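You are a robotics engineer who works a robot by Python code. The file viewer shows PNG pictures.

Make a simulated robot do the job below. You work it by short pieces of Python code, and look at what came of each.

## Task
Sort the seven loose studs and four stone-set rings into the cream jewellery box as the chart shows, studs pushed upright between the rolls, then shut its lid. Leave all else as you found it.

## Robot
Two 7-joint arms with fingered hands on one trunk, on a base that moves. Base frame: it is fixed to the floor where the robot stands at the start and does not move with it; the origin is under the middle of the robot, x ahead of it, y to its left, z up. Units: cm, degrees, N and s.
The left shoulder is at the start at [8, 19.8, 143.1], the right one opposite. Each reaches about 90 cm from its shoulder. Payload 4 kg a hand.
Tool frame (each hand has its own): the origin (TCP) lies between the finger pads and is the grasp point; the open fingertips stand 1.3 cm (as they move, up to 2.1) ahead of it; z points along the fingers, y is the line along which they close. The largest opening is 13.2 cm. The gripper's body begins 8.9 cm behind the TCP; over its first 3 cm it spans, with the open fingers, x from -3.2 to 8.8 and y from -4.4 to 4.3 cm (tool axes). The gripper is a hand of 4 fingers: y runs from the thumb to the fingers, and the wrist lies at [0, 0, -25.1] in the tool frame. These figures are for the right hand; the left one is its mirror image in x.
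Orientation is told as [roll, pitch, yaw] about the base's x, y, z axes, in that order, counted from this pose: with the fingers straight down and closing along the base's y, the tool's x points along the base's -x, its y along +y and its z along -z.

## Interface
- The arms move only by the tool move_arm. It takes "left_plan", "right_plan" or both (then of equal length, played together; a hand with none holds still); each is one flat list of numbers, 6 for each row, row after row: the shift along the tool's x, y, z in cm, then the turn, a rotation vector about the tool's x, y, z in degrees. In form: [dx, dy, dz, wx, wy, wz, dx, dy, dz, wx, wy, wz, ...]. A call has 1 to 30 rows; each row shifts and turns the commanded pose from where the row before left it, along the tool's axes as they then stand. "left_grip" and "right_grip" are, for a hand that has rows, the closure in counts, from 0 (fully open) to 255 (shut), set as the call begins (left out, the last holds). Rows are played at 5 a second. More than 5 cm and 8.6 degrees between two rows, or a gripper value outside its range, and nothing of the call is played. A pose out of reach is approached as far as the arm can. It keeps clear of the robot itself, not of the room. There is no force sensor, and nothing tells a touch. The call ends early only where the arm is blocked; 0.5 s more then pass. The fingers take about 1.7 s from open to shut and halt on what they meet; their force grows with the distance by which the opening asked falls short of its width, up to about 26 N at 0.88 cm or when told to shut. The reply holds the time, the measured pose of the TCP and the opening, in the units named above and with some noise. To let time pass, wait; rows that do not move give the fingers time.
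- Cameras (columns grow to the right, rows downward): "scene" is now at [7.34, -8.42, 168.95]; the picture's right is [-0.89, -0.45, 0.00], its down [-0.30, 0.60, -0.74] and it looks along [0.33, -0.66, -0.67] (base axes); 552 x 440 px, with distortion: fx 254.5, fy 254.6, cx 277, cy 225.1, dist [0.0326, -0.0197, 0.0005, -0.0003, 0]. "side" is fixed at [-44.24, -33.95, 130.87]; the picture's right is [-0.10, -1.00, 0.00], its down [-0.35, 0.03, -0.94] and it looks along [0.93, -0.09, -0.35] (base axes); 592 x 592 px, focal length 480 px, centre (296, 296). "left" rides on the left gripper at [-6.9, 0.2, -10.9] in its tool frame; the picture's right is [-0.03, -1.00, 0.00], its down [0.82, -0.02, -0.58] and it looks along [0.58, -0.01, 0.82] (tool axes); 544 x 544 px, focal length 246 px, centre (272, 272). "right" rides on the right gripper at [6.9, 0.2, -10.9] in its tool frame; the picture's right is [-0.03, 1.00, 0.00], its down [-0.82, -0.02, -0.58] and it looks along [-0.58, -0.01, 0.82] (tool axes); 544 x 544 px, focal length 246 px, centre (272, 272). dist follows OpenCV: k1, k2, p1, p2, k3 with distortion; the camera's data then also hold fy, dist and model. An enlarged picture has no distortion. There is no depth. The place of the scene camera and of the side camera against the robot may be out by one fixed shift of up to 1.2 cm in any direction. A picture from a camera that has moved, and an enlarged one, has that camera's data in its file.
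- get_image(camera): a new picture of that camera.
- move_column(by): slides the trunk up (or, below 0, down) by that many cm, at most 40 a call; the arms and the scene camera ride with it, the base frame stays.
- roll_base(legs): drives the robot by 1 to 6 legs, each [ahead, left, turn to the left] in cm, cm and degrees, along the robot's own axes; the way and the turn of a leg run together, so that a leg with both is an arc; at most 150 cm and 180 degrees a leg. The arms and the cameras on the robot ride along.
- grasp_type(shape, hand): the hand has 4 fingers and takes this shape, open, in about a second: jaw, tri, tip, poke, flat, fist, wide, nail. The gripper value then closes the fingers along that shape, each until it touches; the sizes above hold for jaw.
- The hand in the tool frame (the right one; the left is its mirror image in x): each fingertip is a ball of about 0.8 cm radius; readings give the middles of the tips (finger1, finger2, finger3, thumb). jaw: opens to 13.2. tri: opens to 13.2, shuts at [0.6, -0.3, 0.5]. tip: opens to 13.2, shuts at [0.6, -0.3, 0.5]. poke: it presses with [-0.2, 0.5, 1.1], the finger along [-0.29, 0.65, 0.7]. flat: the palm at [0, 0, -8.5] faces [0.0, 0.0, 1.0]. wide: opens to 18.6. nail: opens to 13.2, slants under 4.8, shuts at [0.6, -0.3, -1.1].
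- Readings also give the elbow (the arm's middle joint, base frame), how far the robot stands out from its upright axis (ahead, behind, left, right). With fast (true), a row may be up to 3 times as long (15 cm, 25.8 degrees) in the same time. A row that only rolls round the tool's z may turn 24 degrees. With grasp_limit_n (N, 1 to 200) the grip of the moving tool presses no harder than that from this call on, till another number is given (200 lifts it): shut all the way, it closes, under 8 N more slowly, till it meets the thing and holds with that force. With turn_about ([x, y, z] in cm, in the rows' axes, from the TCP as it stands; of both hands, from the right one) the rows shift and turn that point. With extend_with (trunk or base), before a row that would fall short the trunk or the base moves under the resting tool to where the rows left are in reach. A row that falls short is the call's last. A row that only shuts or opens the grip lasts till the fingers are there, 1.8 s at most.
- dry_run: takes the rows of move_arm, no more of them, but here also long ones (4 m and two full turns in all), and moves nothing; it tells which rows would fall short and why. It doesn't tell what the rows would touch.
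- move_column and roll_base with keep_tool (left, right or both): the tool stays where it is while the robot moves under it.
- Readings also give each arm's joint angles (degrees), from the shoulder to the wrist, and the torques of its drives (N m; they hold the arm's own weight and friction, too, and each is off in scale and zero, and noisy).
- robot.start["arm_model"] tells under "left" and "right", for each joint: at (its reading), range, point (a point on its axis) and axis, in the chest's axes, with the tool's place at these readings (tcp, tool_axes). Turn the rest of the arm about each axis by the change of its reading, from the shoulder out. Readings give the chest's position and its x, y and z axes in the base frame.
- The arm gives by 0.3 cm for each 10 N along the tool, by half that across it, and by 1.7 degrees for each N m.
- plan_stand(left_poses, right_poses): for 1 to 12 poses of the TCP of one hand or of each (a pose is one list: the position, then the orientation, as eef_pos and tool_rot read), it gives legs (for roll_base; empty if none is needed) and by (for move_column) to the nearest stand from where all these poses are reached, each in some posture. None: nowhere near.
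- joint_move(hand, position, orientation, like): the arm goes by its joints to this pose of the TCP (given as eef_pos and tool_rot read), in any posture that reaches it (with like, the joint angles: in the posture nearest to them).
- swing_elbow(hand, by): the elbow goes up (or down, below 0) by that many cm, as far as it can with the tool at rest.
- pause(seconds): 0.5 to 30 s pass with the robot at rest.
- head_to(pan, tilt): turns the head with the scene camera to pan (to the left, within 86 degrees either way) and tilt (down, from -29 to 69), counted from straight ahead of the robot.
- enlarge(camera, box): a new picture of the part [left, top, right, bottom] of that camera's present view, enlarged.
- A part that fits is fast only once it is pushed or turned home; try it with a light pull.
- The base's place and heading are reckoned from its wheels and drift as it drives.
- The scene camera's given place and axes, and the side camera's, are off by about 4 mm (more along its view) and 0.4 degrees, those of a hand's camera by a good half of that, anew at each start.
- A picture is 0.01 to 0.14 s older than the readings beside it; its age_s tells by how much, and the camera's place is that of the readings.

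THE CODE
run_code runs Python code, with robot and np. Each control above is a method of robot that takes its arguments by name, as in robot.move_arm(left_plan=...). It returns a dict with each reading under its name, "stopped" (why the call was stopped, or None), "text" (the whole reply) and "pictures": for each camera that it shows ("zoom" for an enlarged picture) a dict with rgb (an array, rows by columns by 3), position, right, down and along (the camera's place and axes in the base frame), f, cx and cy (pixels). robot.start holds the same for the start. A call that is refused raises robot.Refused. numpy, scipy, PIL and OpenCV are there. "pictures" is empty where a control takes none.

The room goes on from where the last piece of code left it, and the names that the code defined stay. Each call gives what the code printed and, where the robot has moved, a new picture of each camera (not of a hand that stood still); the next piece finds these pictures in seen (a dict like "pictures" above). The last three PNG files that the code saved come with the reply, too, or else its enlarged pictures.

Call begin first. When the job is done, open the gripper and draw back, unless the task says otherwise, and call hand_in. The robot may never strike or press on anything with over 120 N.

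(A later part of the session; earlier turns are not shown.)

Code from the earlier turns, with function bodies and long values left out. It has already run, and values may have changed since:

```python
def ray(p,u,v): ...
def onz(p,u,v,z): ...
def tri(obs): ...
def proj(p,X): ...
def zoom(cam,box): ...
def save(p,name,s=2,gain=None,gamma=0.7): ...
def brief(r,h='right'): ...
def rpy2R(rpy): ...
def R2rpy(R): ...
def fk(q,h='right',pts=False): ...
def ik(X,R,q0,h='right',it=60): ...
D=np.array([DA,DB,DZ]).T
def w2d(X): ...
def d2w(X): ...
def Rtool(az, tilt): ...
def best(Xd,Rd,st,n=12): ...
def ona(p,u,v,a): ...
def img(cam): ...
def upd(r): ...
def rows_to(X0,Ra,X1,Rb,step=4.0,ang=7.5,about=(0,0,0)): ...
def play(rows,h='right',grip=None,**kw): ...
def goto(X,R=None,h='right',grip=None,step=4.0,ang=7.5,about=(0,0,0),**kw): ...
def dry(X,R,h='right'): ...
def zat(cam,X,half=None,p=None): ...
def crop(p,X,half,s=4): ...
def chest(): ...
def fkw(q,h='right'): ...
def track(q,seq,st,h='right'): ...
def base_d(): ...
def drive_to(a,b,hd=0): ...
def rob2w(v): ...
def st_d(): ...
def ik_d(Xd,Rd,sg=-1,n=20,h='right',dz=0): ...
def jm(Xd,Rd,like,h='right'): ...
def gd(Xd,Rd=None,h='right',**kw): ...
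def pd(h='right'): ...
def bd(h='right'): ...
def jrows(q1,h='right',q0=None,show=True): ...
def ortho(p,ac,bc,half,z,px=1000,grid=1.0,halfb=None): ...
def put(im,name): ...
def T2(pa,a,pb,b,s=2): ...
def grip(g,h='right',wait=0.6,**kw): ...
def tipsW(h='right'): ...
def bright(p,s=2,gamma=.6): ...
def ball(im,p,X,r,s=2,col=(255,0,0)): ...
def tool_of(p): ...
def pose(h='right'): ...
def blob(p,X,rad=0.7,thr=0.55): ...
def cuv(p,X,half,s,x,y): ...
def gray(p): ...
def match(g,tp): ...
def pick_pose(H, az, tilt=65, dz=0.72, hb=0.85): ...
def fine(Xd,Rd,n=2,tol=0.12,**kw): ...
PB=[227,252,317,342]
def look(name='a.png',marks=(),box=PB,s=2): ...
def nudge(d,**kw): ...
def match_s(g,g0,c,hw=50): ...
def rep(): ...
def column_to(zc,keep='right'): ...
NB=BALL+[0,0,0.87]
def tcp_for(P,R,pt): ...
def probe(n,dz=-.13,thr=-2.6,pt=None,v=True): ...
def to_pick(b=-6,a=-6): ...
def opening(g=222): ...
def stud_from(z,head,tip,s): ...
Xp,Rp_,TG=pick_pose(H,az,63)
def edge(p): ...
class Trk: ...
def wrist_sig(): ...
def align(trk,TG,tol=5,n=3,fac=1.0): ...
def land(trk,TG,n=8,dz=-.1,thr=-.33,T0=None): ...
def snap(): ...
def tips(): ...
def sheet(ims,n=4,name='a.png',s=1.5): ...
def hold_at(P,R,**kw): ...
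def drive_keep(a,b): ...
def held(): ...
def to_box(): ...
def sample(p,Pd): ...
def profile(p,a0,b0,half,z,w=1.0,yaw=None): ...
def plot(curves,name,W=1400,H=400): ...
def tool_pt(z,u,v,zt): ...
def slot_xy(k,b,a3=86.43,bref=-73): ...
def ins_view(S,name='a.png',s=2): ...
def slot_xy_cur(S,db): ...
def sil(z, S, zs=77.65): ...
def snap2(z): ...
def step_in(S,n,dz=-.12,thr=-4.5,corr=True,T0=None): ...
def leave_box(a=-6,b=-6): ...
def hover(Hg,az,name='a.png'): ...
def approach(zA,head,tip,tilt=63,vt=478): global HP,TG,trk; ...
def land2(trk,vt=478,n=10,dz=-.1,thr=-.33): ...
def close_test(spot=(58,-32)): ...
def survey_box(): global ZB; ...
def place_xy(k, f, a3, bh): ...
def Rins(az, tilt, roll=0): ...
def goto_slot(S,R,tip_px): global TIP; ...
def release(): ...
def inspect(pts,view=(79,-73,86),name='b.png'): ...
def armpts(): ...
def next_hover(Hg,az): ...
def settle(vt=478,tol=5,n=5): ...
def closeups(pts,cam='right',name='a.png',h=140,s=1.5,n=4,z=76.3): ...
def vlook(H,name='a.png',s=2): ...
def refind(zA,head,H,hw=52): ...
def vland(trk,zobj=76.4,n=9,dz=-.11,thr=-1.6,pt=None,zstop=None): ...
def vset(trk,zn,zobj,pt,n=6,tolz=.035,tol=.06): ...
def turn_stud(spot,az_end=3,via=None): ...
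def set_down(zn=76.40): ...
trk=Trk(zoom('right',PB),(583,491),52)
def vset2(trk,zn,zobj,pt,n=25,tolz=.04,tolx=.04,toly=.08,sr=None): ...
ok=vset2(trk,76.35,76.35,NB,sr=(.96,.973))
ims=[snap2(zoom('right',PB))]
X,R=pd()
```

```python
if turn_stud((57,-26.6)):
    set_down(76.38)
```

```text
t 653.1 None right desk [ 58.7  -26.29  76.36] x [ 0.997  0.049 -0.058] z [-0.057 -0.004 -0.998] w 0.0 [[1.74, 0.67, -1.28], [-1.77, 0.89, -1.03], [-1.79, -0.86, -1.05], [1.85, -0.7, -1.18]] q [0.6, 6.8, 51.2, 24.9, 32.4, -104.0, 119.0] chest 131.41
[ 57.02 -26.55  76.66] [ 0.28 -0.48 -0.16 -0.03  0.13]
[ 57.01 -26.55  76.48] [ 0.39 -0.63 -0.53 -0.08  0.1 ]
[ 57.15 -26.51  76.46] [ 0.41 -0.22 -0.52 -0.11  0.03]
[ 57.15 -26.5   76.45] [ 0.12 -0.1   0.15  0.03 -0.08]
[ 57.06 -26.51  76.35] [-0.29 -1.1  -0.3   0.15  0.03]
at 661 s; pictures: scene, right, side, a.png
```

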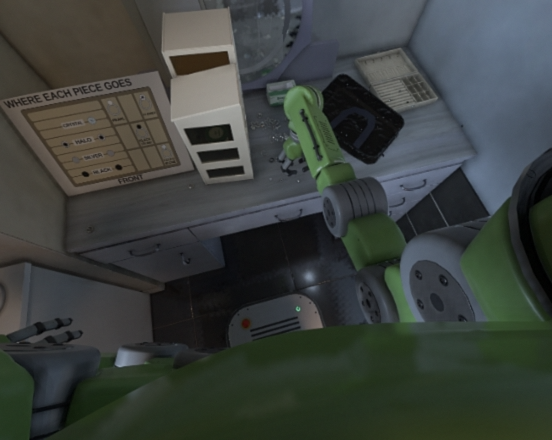

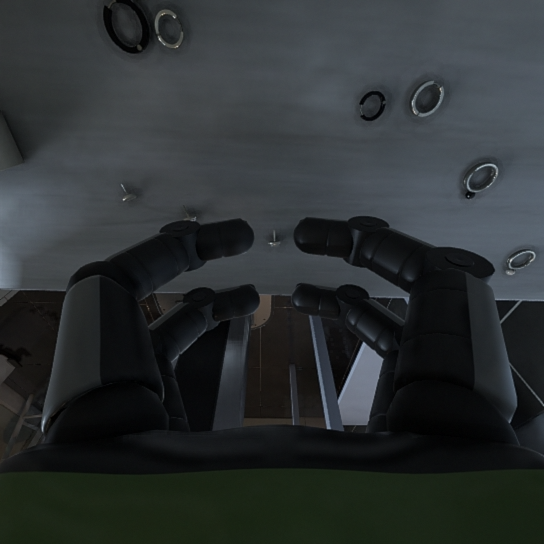

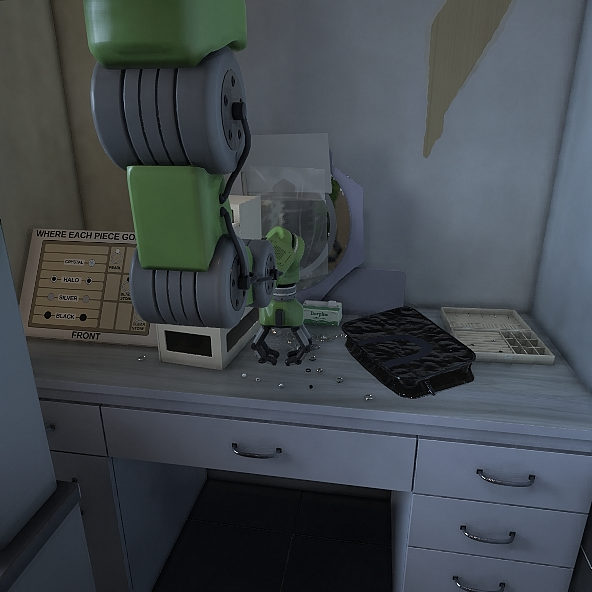

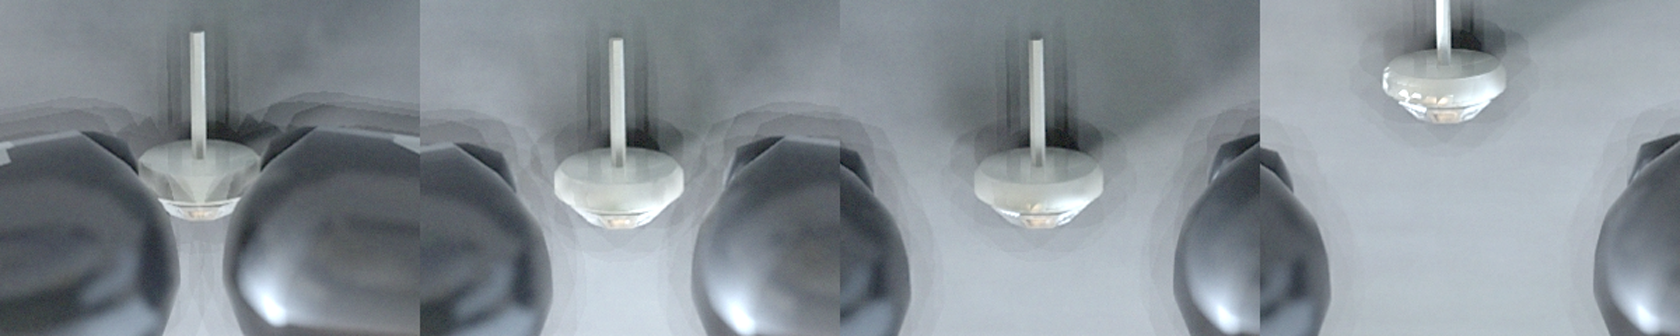

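```python
gd((60,-30,88),Rtool(0,25));drive_to(-6,-6);opening(222)
Hg=(57.6,-32.9);az=3
gd((53,Hg[1]-2,86),Rtool(az*.6,50));column_to(123);zA=hover(Hg,az)
```

```text
base [-5.76 -5.75] -0.2 None
t 669.6 None right desk [ 56.65 -32.68  82.14] x [0.453 0.02  0.891] z [ 0.89   0.045 -0.453] w 1.58 [[1.84, 1.59, -1.12], [-1.83, 1.64, -0.99], [-1.83, -1.61, -1.07], [1.79, -1.73, -1.08]] q [14.6, -27.0, 50.6, 71.8, 38.0, -42.3, 70.7] chest 122.93
at 670 s; pictures: scene, right, left, side, a.png
```

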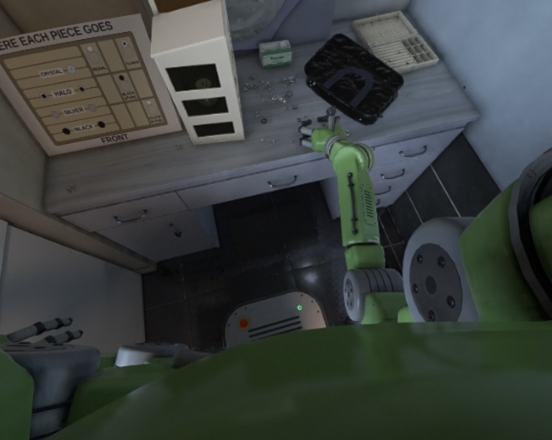

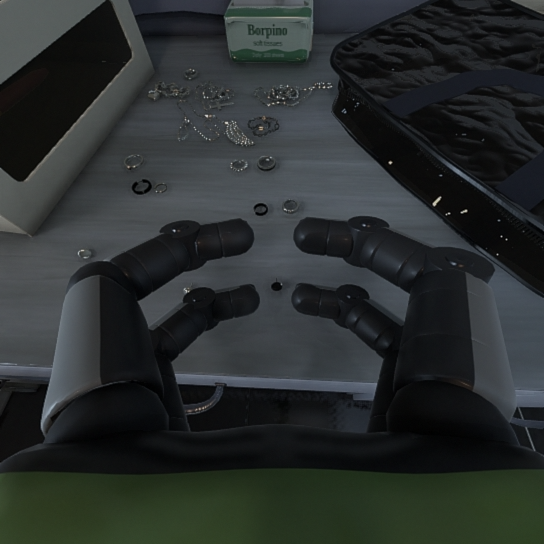

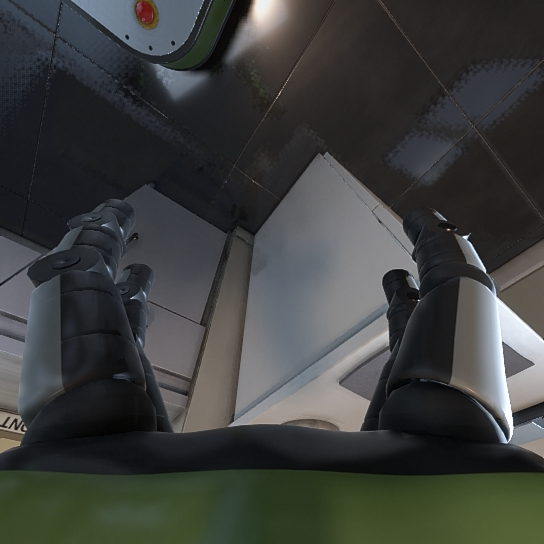

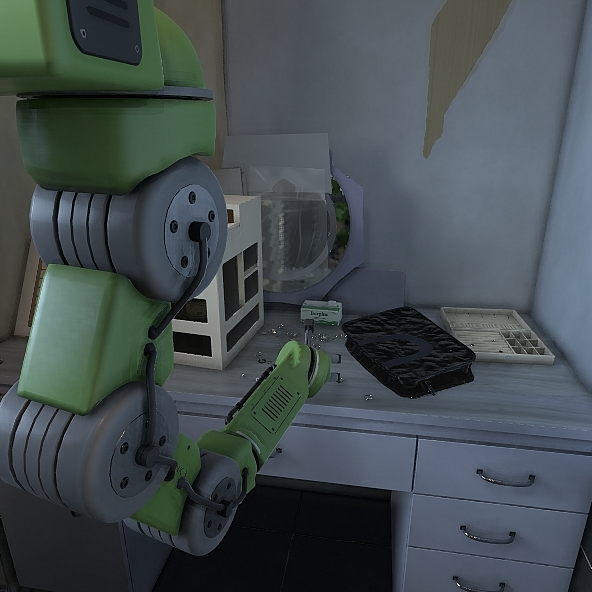

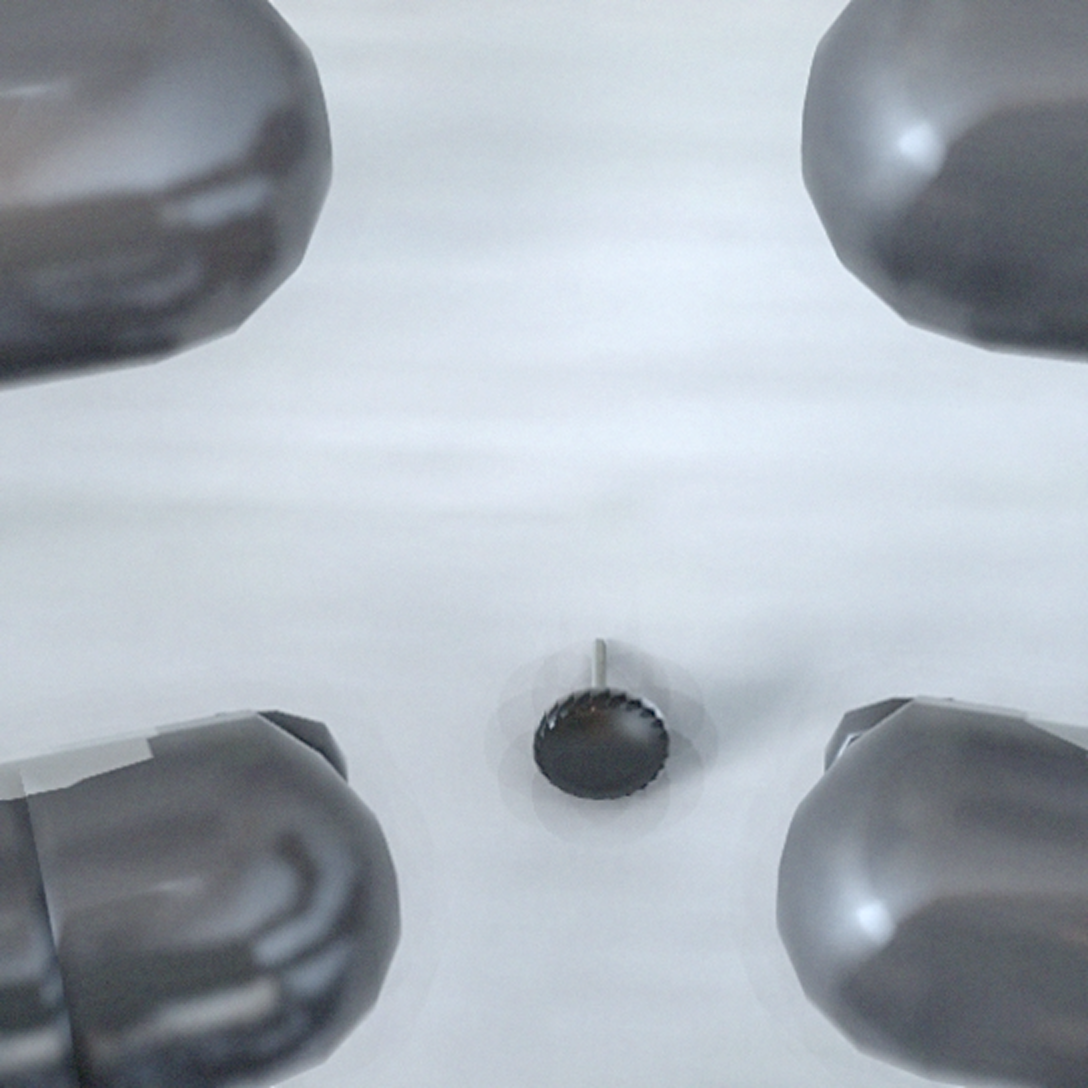

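```python
approach(zA,(601,744),(601,642));print(land2(trk));z,im=look(marks=[TG],s=1.5)
```

```text
head [ 57.72 -32.86  76.4 ] az 1.9 len 0.95
found [603. 553.] 0.79 expected 586 502
[ 56.98 -32.98  77.38] [574. 508.] 1.004 0.97 [ 1.19 -0.74 -0.36  0.1   0.07]
[ 57.04 -32.97  77.26] [575. 517.] 1.008 0.96 [ 0.04 -0.24  0.04  0.08  0.1 ]
[ 57.04 -32.96  77.07] [584. 500.] 1.028 0.96 [ 0.13 -0.2  -0.16  0.02  0.1 ]
[ 56.99 -33.07  76.89] [571. 484.] 1.028 0.96 [0.21 0.07 0.44 0.06 0.  ]
[ 56.88 -32.9   76.74] [576. 470.] 1.044 0.94 [ 0.15 -0.39 -0.03 -0.01 -0.05]
[ 57.02 -32.85  76.86] [606. 473.] 1.04 0.95 [-0.84  0.21 -0.14 -0.16  0.03]
[ 57.09 -32.87  76.82] [589. 484.] 1.044 0.95 [-0.1  -1.26 -0.52 -0.1  -0.27]
True
at 675 s; pictures: scene, right, side, a.png
```

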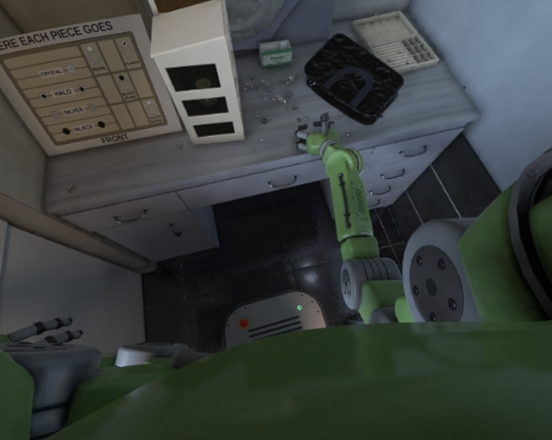

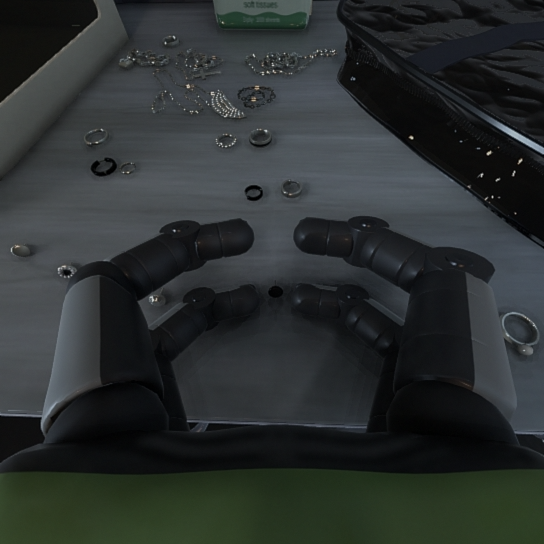

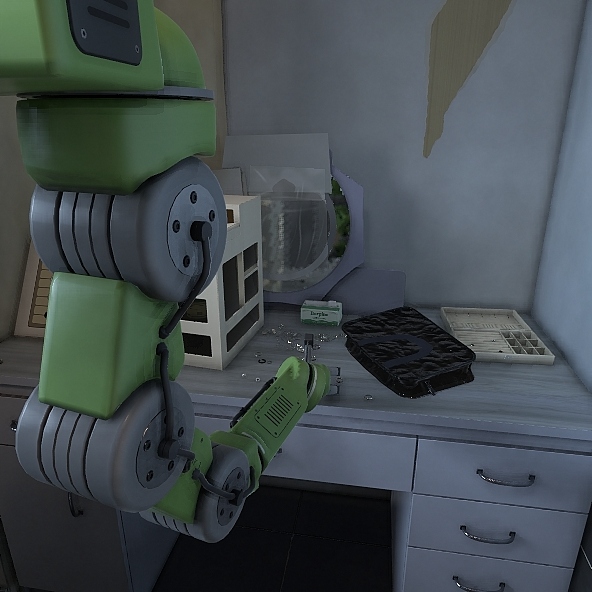

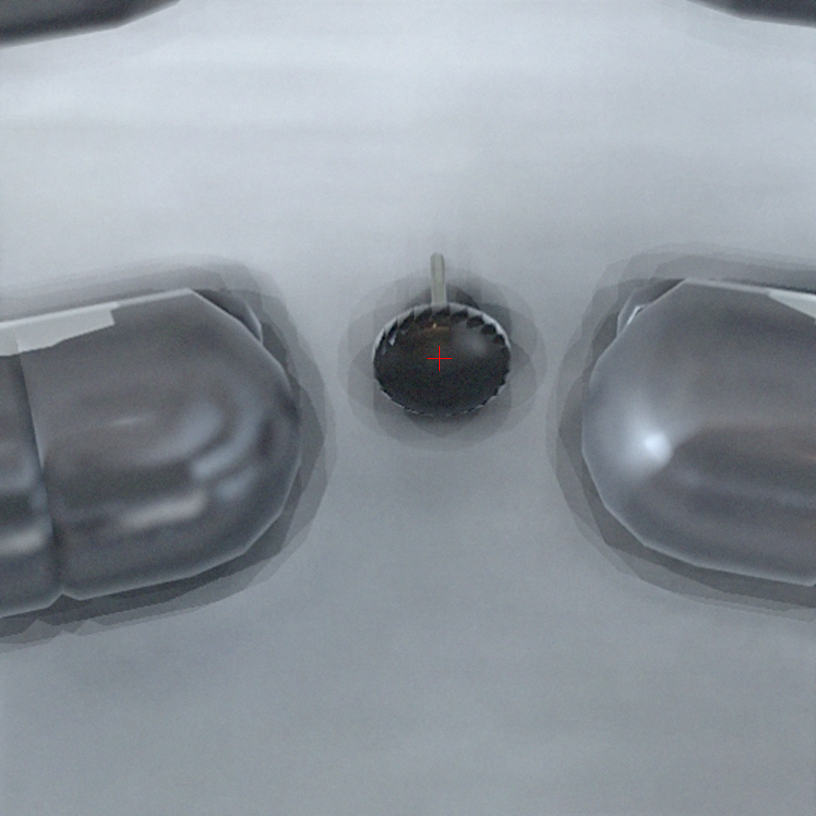

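```python
if settle(483,tol=8,n=3): close_test((57.5,-33.5))
```

```text
settle [589. 484.] 1.044 76.82 [ 7.5  12.73  4.37  0.29  0.62]
[[1.82, 0.57, -1.16], [-1.78, 0.91, -1.02], [-1.8, -1.05, -1.12], [1.82, -0.77, -1.22]]
[[1.82, 0.57, -1.16], [-1.78, 0.91, -1.02], [-1.72, -0.96, -1.06], [1.82, -0.77, -1.22]] True
at 686 s; pictures: scene, right, side, a.png
```

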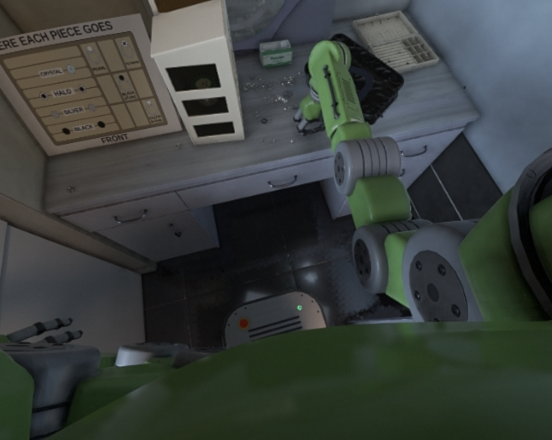

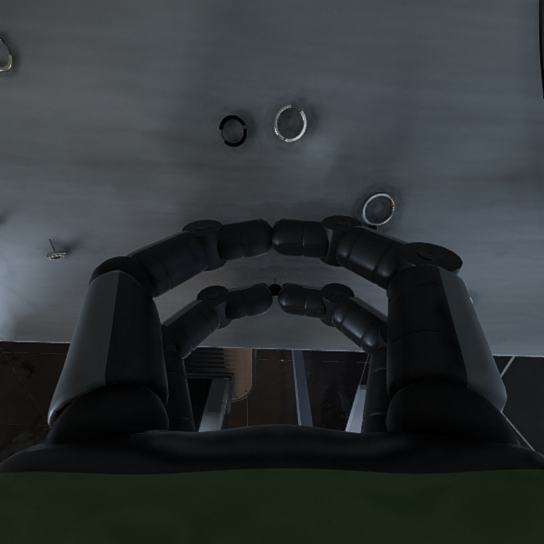

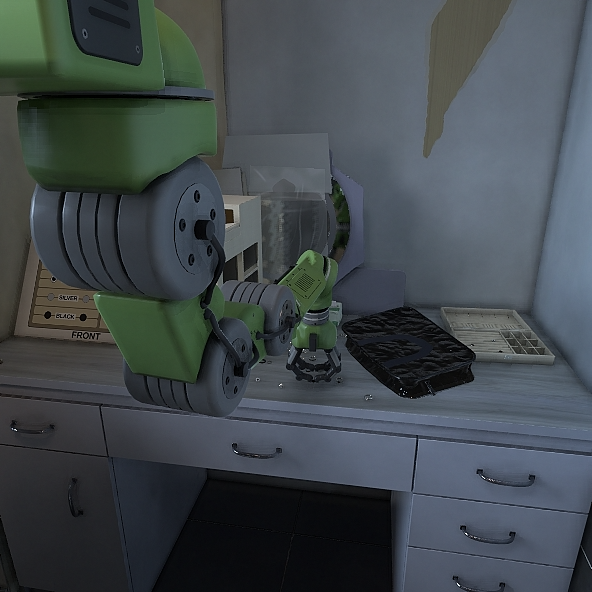

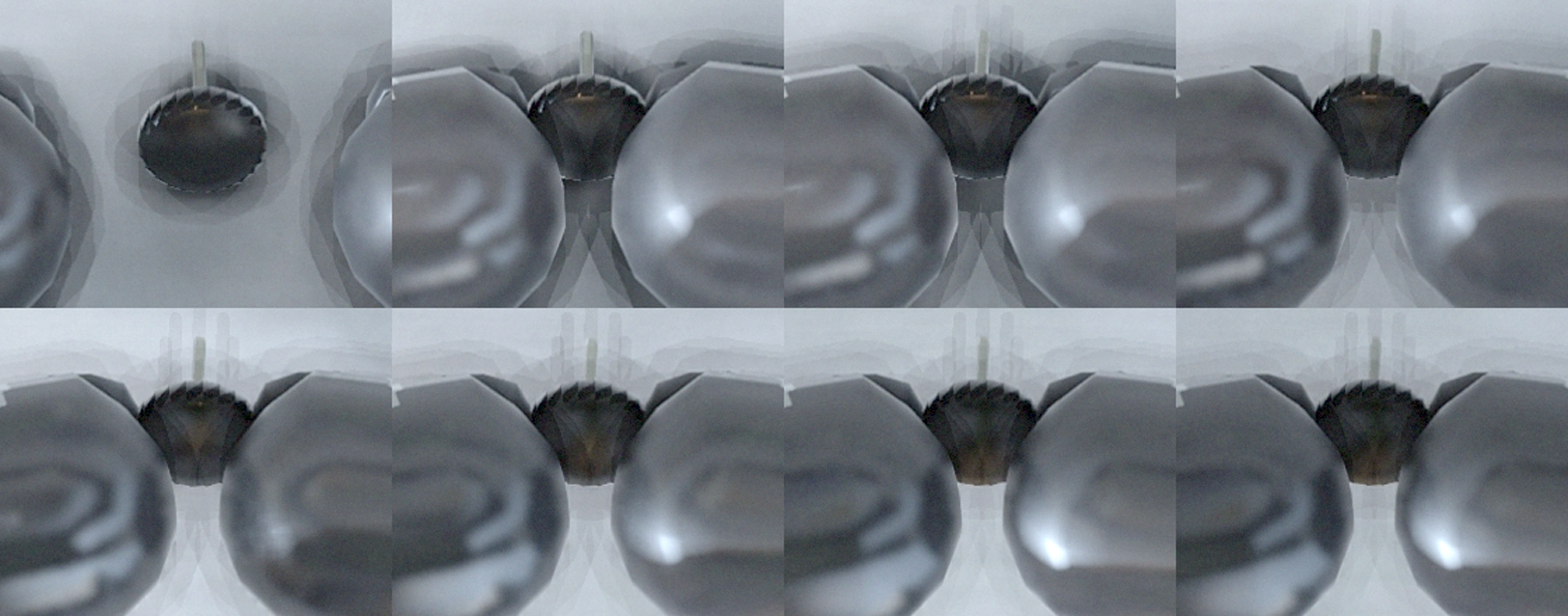

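```python
if to_box(): survey_box()
```

```text
base [ 3.59 -8.85] -0.2 None
base [ 23.91 -14.97] 0.0 None
base [ 33.89 -22.71] -0.3 None
t 704.1 None right desk [ 85.88 -72.02  84.85] x [0.976 0.056 0.21 ] z [ 0.21   0.011 -0.978] w 0.09 [[1.82, 0.57, -1.16], [-1.78, 0.91, -1.02], [-1.72, -0.96, -1.06], [1.82, -0.77, -1.22]] q [37.9, 6.8, 56.8, 25.3, 37.2, -95.7, 76.7] chest 134.63
slot phase at b=-71.5,-73.5: [85.8 85.9] cam a 87.1
at 708 s; pictures: scene, right, left, side, a.png, b.png
```

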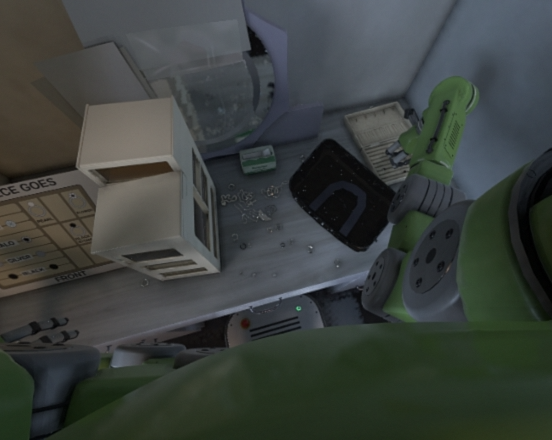

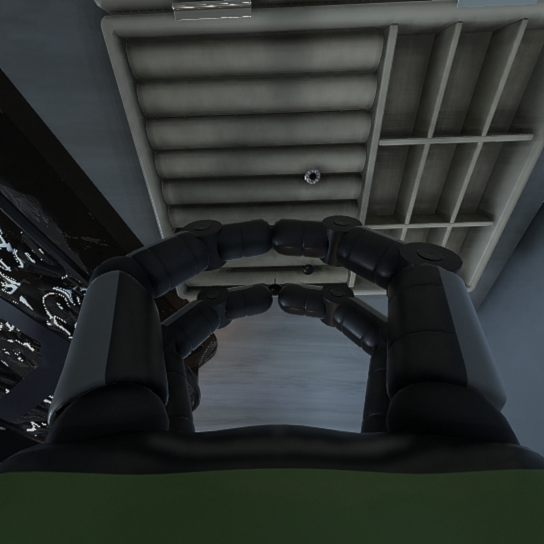

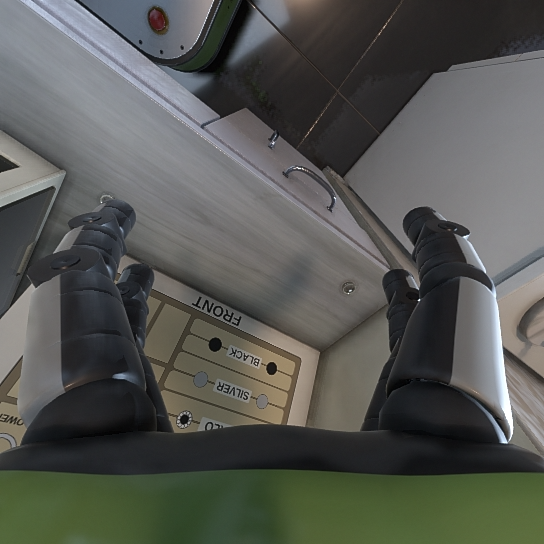

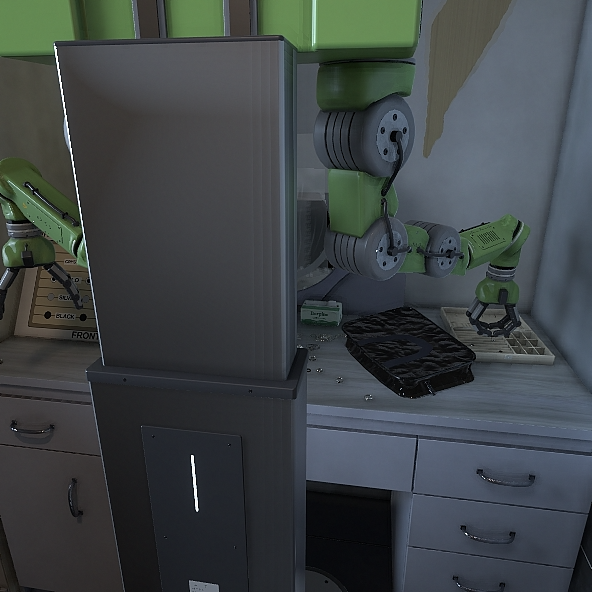

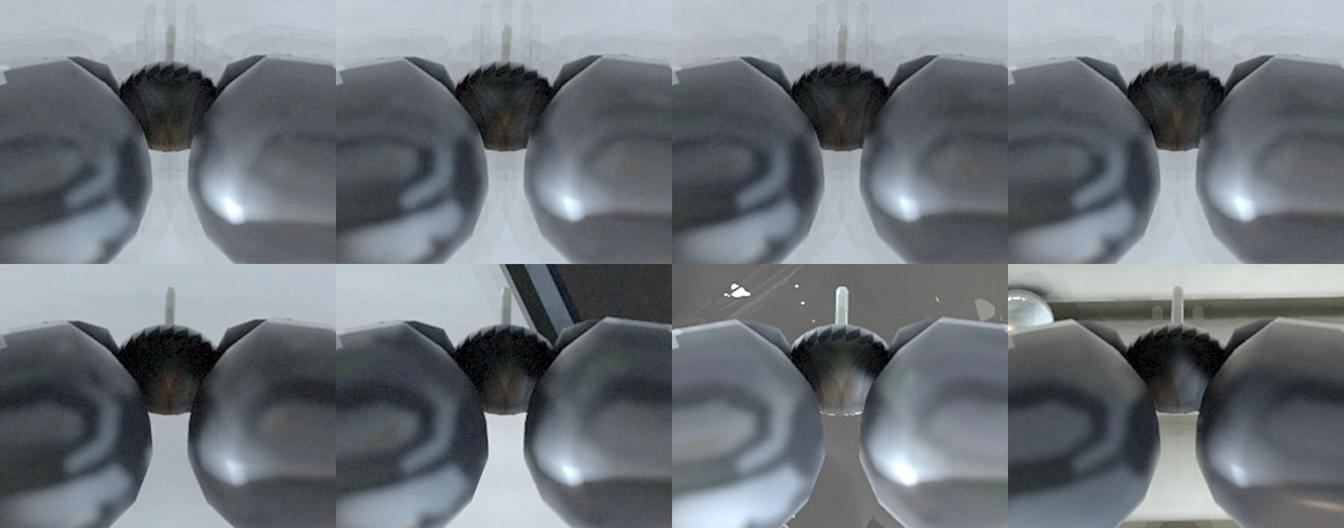

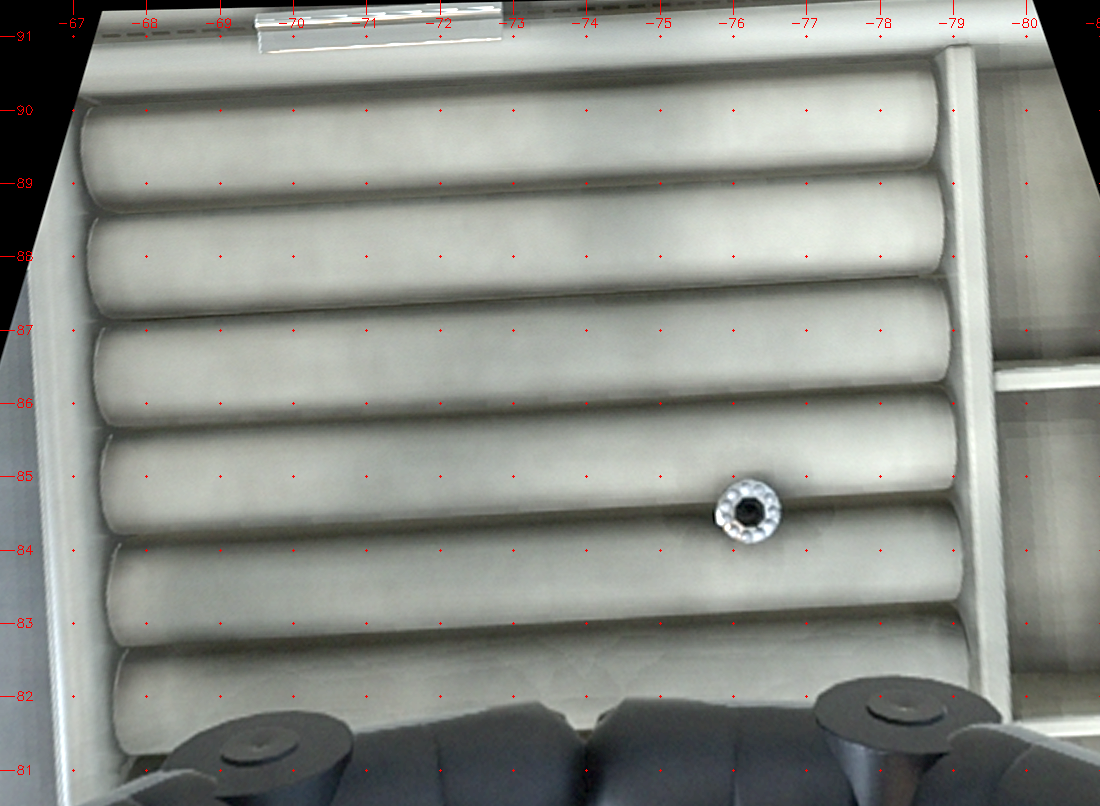

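```python
P1=img('right')
S=place_xy(8,0.26,85.88,-76.2);print(S)
Ri=Rins(-4,4,3.5)
z=zoom('right',PB);TIP=tool_pt(z,292,161,0.68)
gd(tcp_for((*S,82.5),Ri,TIP),Ri,step=1.5);P2=img('right');C=img('side')
put(np.hstack([ortho(P1,78,-64,8,81.5,800),ortho(P2,78,-64,8,81.5,800)]),'a.png')
put(bright(zoom('side',[440,290,540,390]),1.6),'b.png')
```

```text
[ 78.11949717 -70.82338506]
at 709 s; pictures: scene, right, side, a.png, b.png
```

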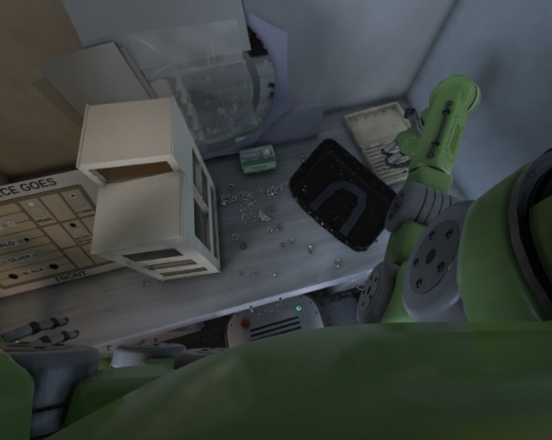

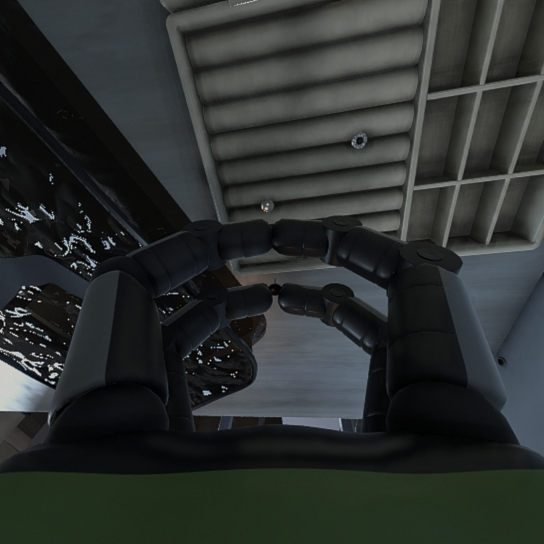

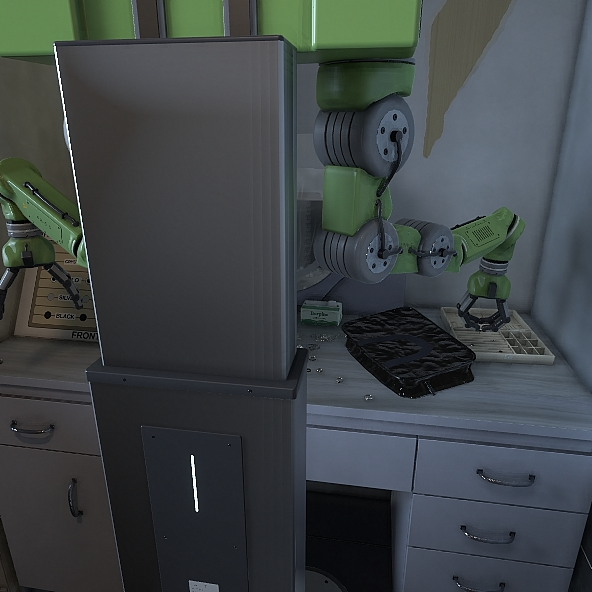

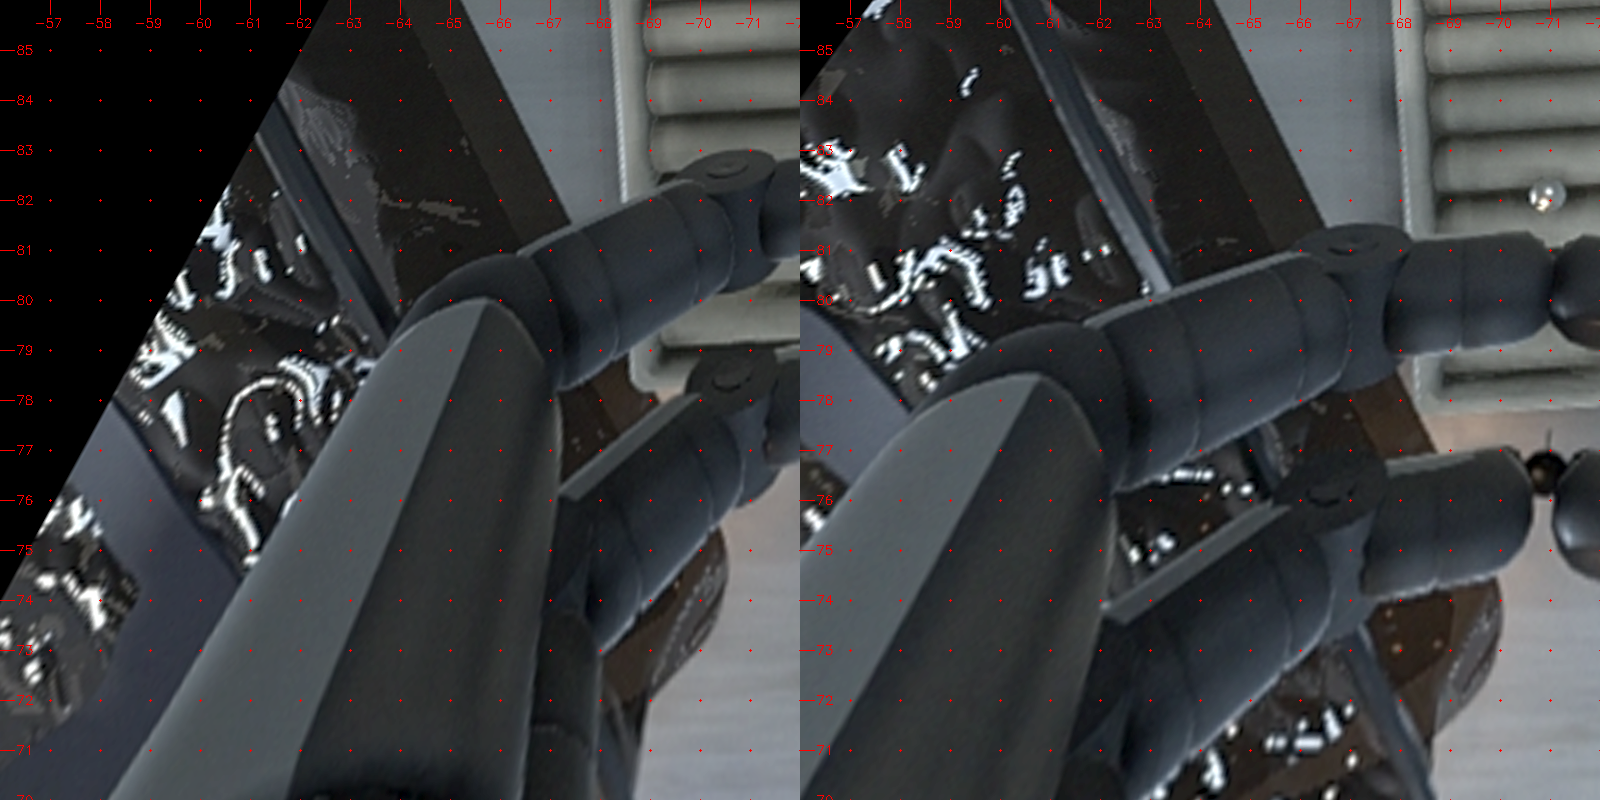

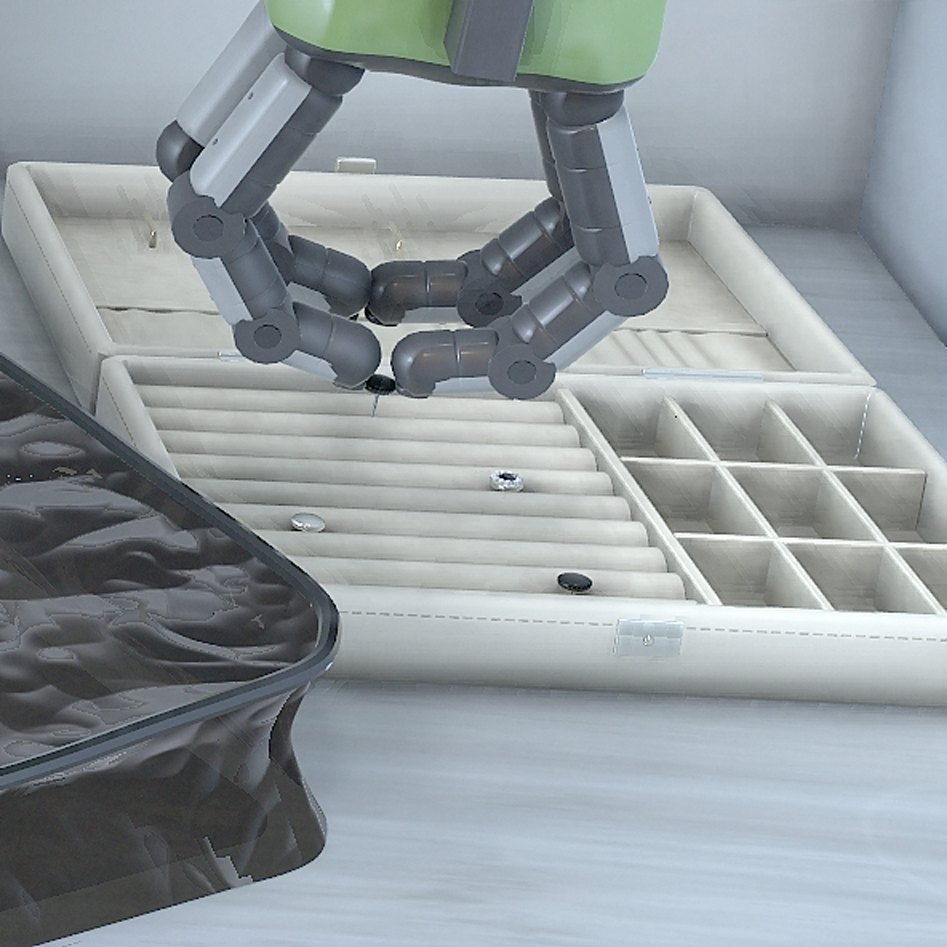

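```python
zs=zoom('side',[440,290,540,390]);X,R=pose('right')
def side_tool(u,v,xt,off=np.zeros(3)):
    o,d=ray(zs,u/1.6,v/1.6);o=R.T@(o+off-X);d=R.T@d;return o+d*(xt-o[0])/d[0]
p0=side_tool(380,383,-1.85);print('stud seen',p0.round(2));off=R@(np.array([-1.85,.14,-.30])-p0)
for nm,(u,v,xt) in dict(Lmid=(205,228,-2.85),LmidOut=(172,228,-2.85),LmidBot=(205,260,-2.85),Ldist=(267,335,-2.7),LdistBot=(267,364,-2.7),Lph1=(196,262,-2.2),Lph2=(232,322,-2.2),Rdist=(522,370,-2.7),RdistBot=(520,399,-2.7),Rmid=(632,286,-2.85),tip=(375,414,-1.75)).items():
    print(nm,side_tool(u,v,xt,off).round(2))
# bag edge: side view + hand view
for (u,v) in ((100,425),(200,497),(300,570),(335,612)):
    o,d=ray(zs,u/1.6,v/1.6);o=w2d(o+off);d=w2d(d)
    print([ (o+d*(zz-o[2])/d[2]).round(1).tolist() for zz in (81.3,81.8,82.3)])
print(np.c_[[w2d(onz(P2,u,v,zz)) for zz in (81.3,81.8,82.3) for (u,v) in ((0,83),(110,222))]].round(1))
put(bright(zoom('right',[0,60,300,360]),2),'a.png')
```

```text
stud seen [-1.85  0.05  0.59]
Lmid [-2.85 -5.01 -4.41]
LmidOut [-2.85 -5.79 -4.29]
LmidBot [-2.85 -4.84 -3.53]
Ldist [-2.7  -2.96 -1.61]
LdistBot [-2.7  -2.81 -0.8 ]
Lph1 [-2.2  -4.94 -3.13]
Lph2 [-2.2  -3.77 -1.6 ]
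Rdist [-2.7   3.2  -1.65]
RdistBot [-2.7   3.32 -0.83]
Rmid [-2.85  5.19 -4.44]
tip [-1.75  0.22  0.65]
[[79.1, -64.6, 81.3], [78.0, -64.4, 81.8], [76.9, -64.2, 82.3]]
[[75.1, -66.6, 81.3], [74.0, -66.3, 81.8], [72.9, -66.1, 82.3]]
[[71.3, -68.3, 81.3], [70.2, -68.1, 81.8], [69.2, -67.9, 82.3]]
[[69.1, -68.8, 81.3], [68.0, -68.5, 81.8], [67.0, -68.3, 82.3]]
[[ 88.6 -59.2  81.3]
 [ 81.7 -61.5  81.3]
 [ 88.5 -59.6  81.8]
 [ 81.9 -61.9  81.8]
 [ 88.4 -60.1  82.3]
 [ 82.  -62.3  82.3]]
at 709 s; pictures: a.png
```

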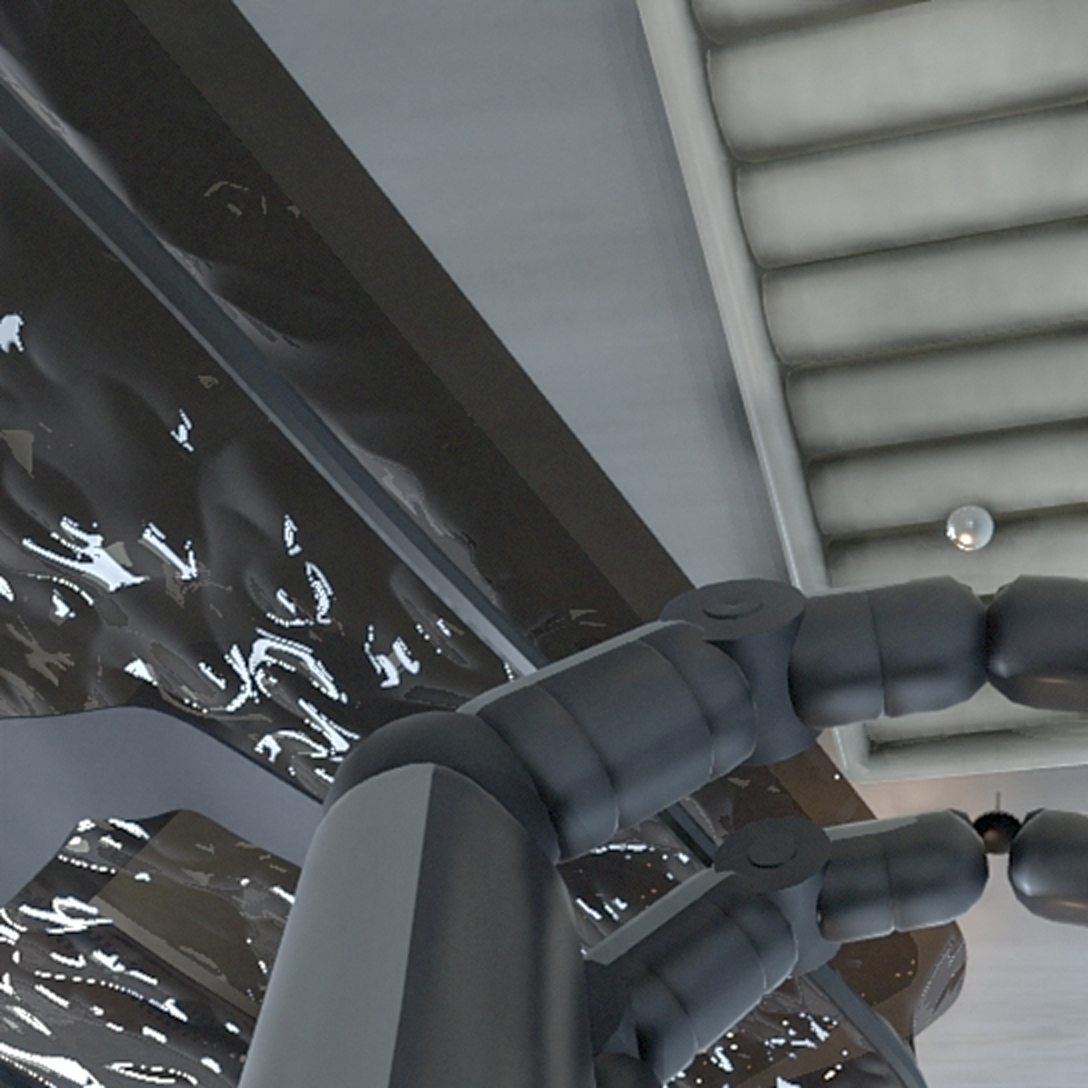

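```python
S=place_xy(8,0.27,85.88,-76.2);print(S)
goto_slot(S,Rins(-1.5,4,3),(292,161))
T0=step_in(S,8)
```

```text
[ 78.12615686 -70.93888506]
TIP [-1.75  0.16  0.68] left finger dz at 3cm 0.16
t 711.0 None right desk [ 79.66 -70.88  79.2 ] x [ 0.997 -0.026  0.069] z [ 0.071  0.057 -0.996] w 0.09 [[1.82, 0.57, -1.16], [-1.78, 0.91, -1.02], [-1.72, -0.96, -1.06], [1.82, -0.77, -1.22]] q [39.9, -0.5, 63.8, 27.2, 40.2, -108.7, 86.2] chest 128.69
0 tip [ 78.3  -70.96  78.35] err -0.04 [0.13 0.14] dT [ 0.03  0.28  0.01 -0.1   0.17] 0.3
1 tip [ 78.18 -71.11  78.33] err -0.09 [-0.04 -0.04] dT [ 0.34 -0.31  0.03 -0.08  0.06] 0.1
2 tip [ 78.01 -70.94  78.17] err 0.02 [-0.1 -0.1] dT [-0.01  0.42  0.3  -0.03  0.  ] 0.7
3 tip [ 78.13 -71.    78.02] err 0.03 [0.03 0.03] dT [ 0.45 -0.38 -0.02  0.    0.03] 0.0
4 tip [ 77.98 -70.98  78.04] err -0.04 [-0.19 -0.19] dT [ 0.31 -0.46  0.23  0.04 -0.02] 0.1
5 tip [ 78.14 -71.19  77.83] err 0.02 [0.03 0.02] dT [ 0.21 -0.18  0.04  0.04 -0.05] 0.1
6 tip [ 78.15 -70.87  77.48] err 0.09 [0.13 0.12] dT [-0.36  0.08  0.19  0.18 -0.11] -0.1
7 tip [ 78.14 -70.92  77.52] err 0.04 [0.06 0.05] dT [ 0.43 -0.3   0.21  0.08  0.06] 0.3
at 715 s; pictures: scene, right, side, a.png
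```

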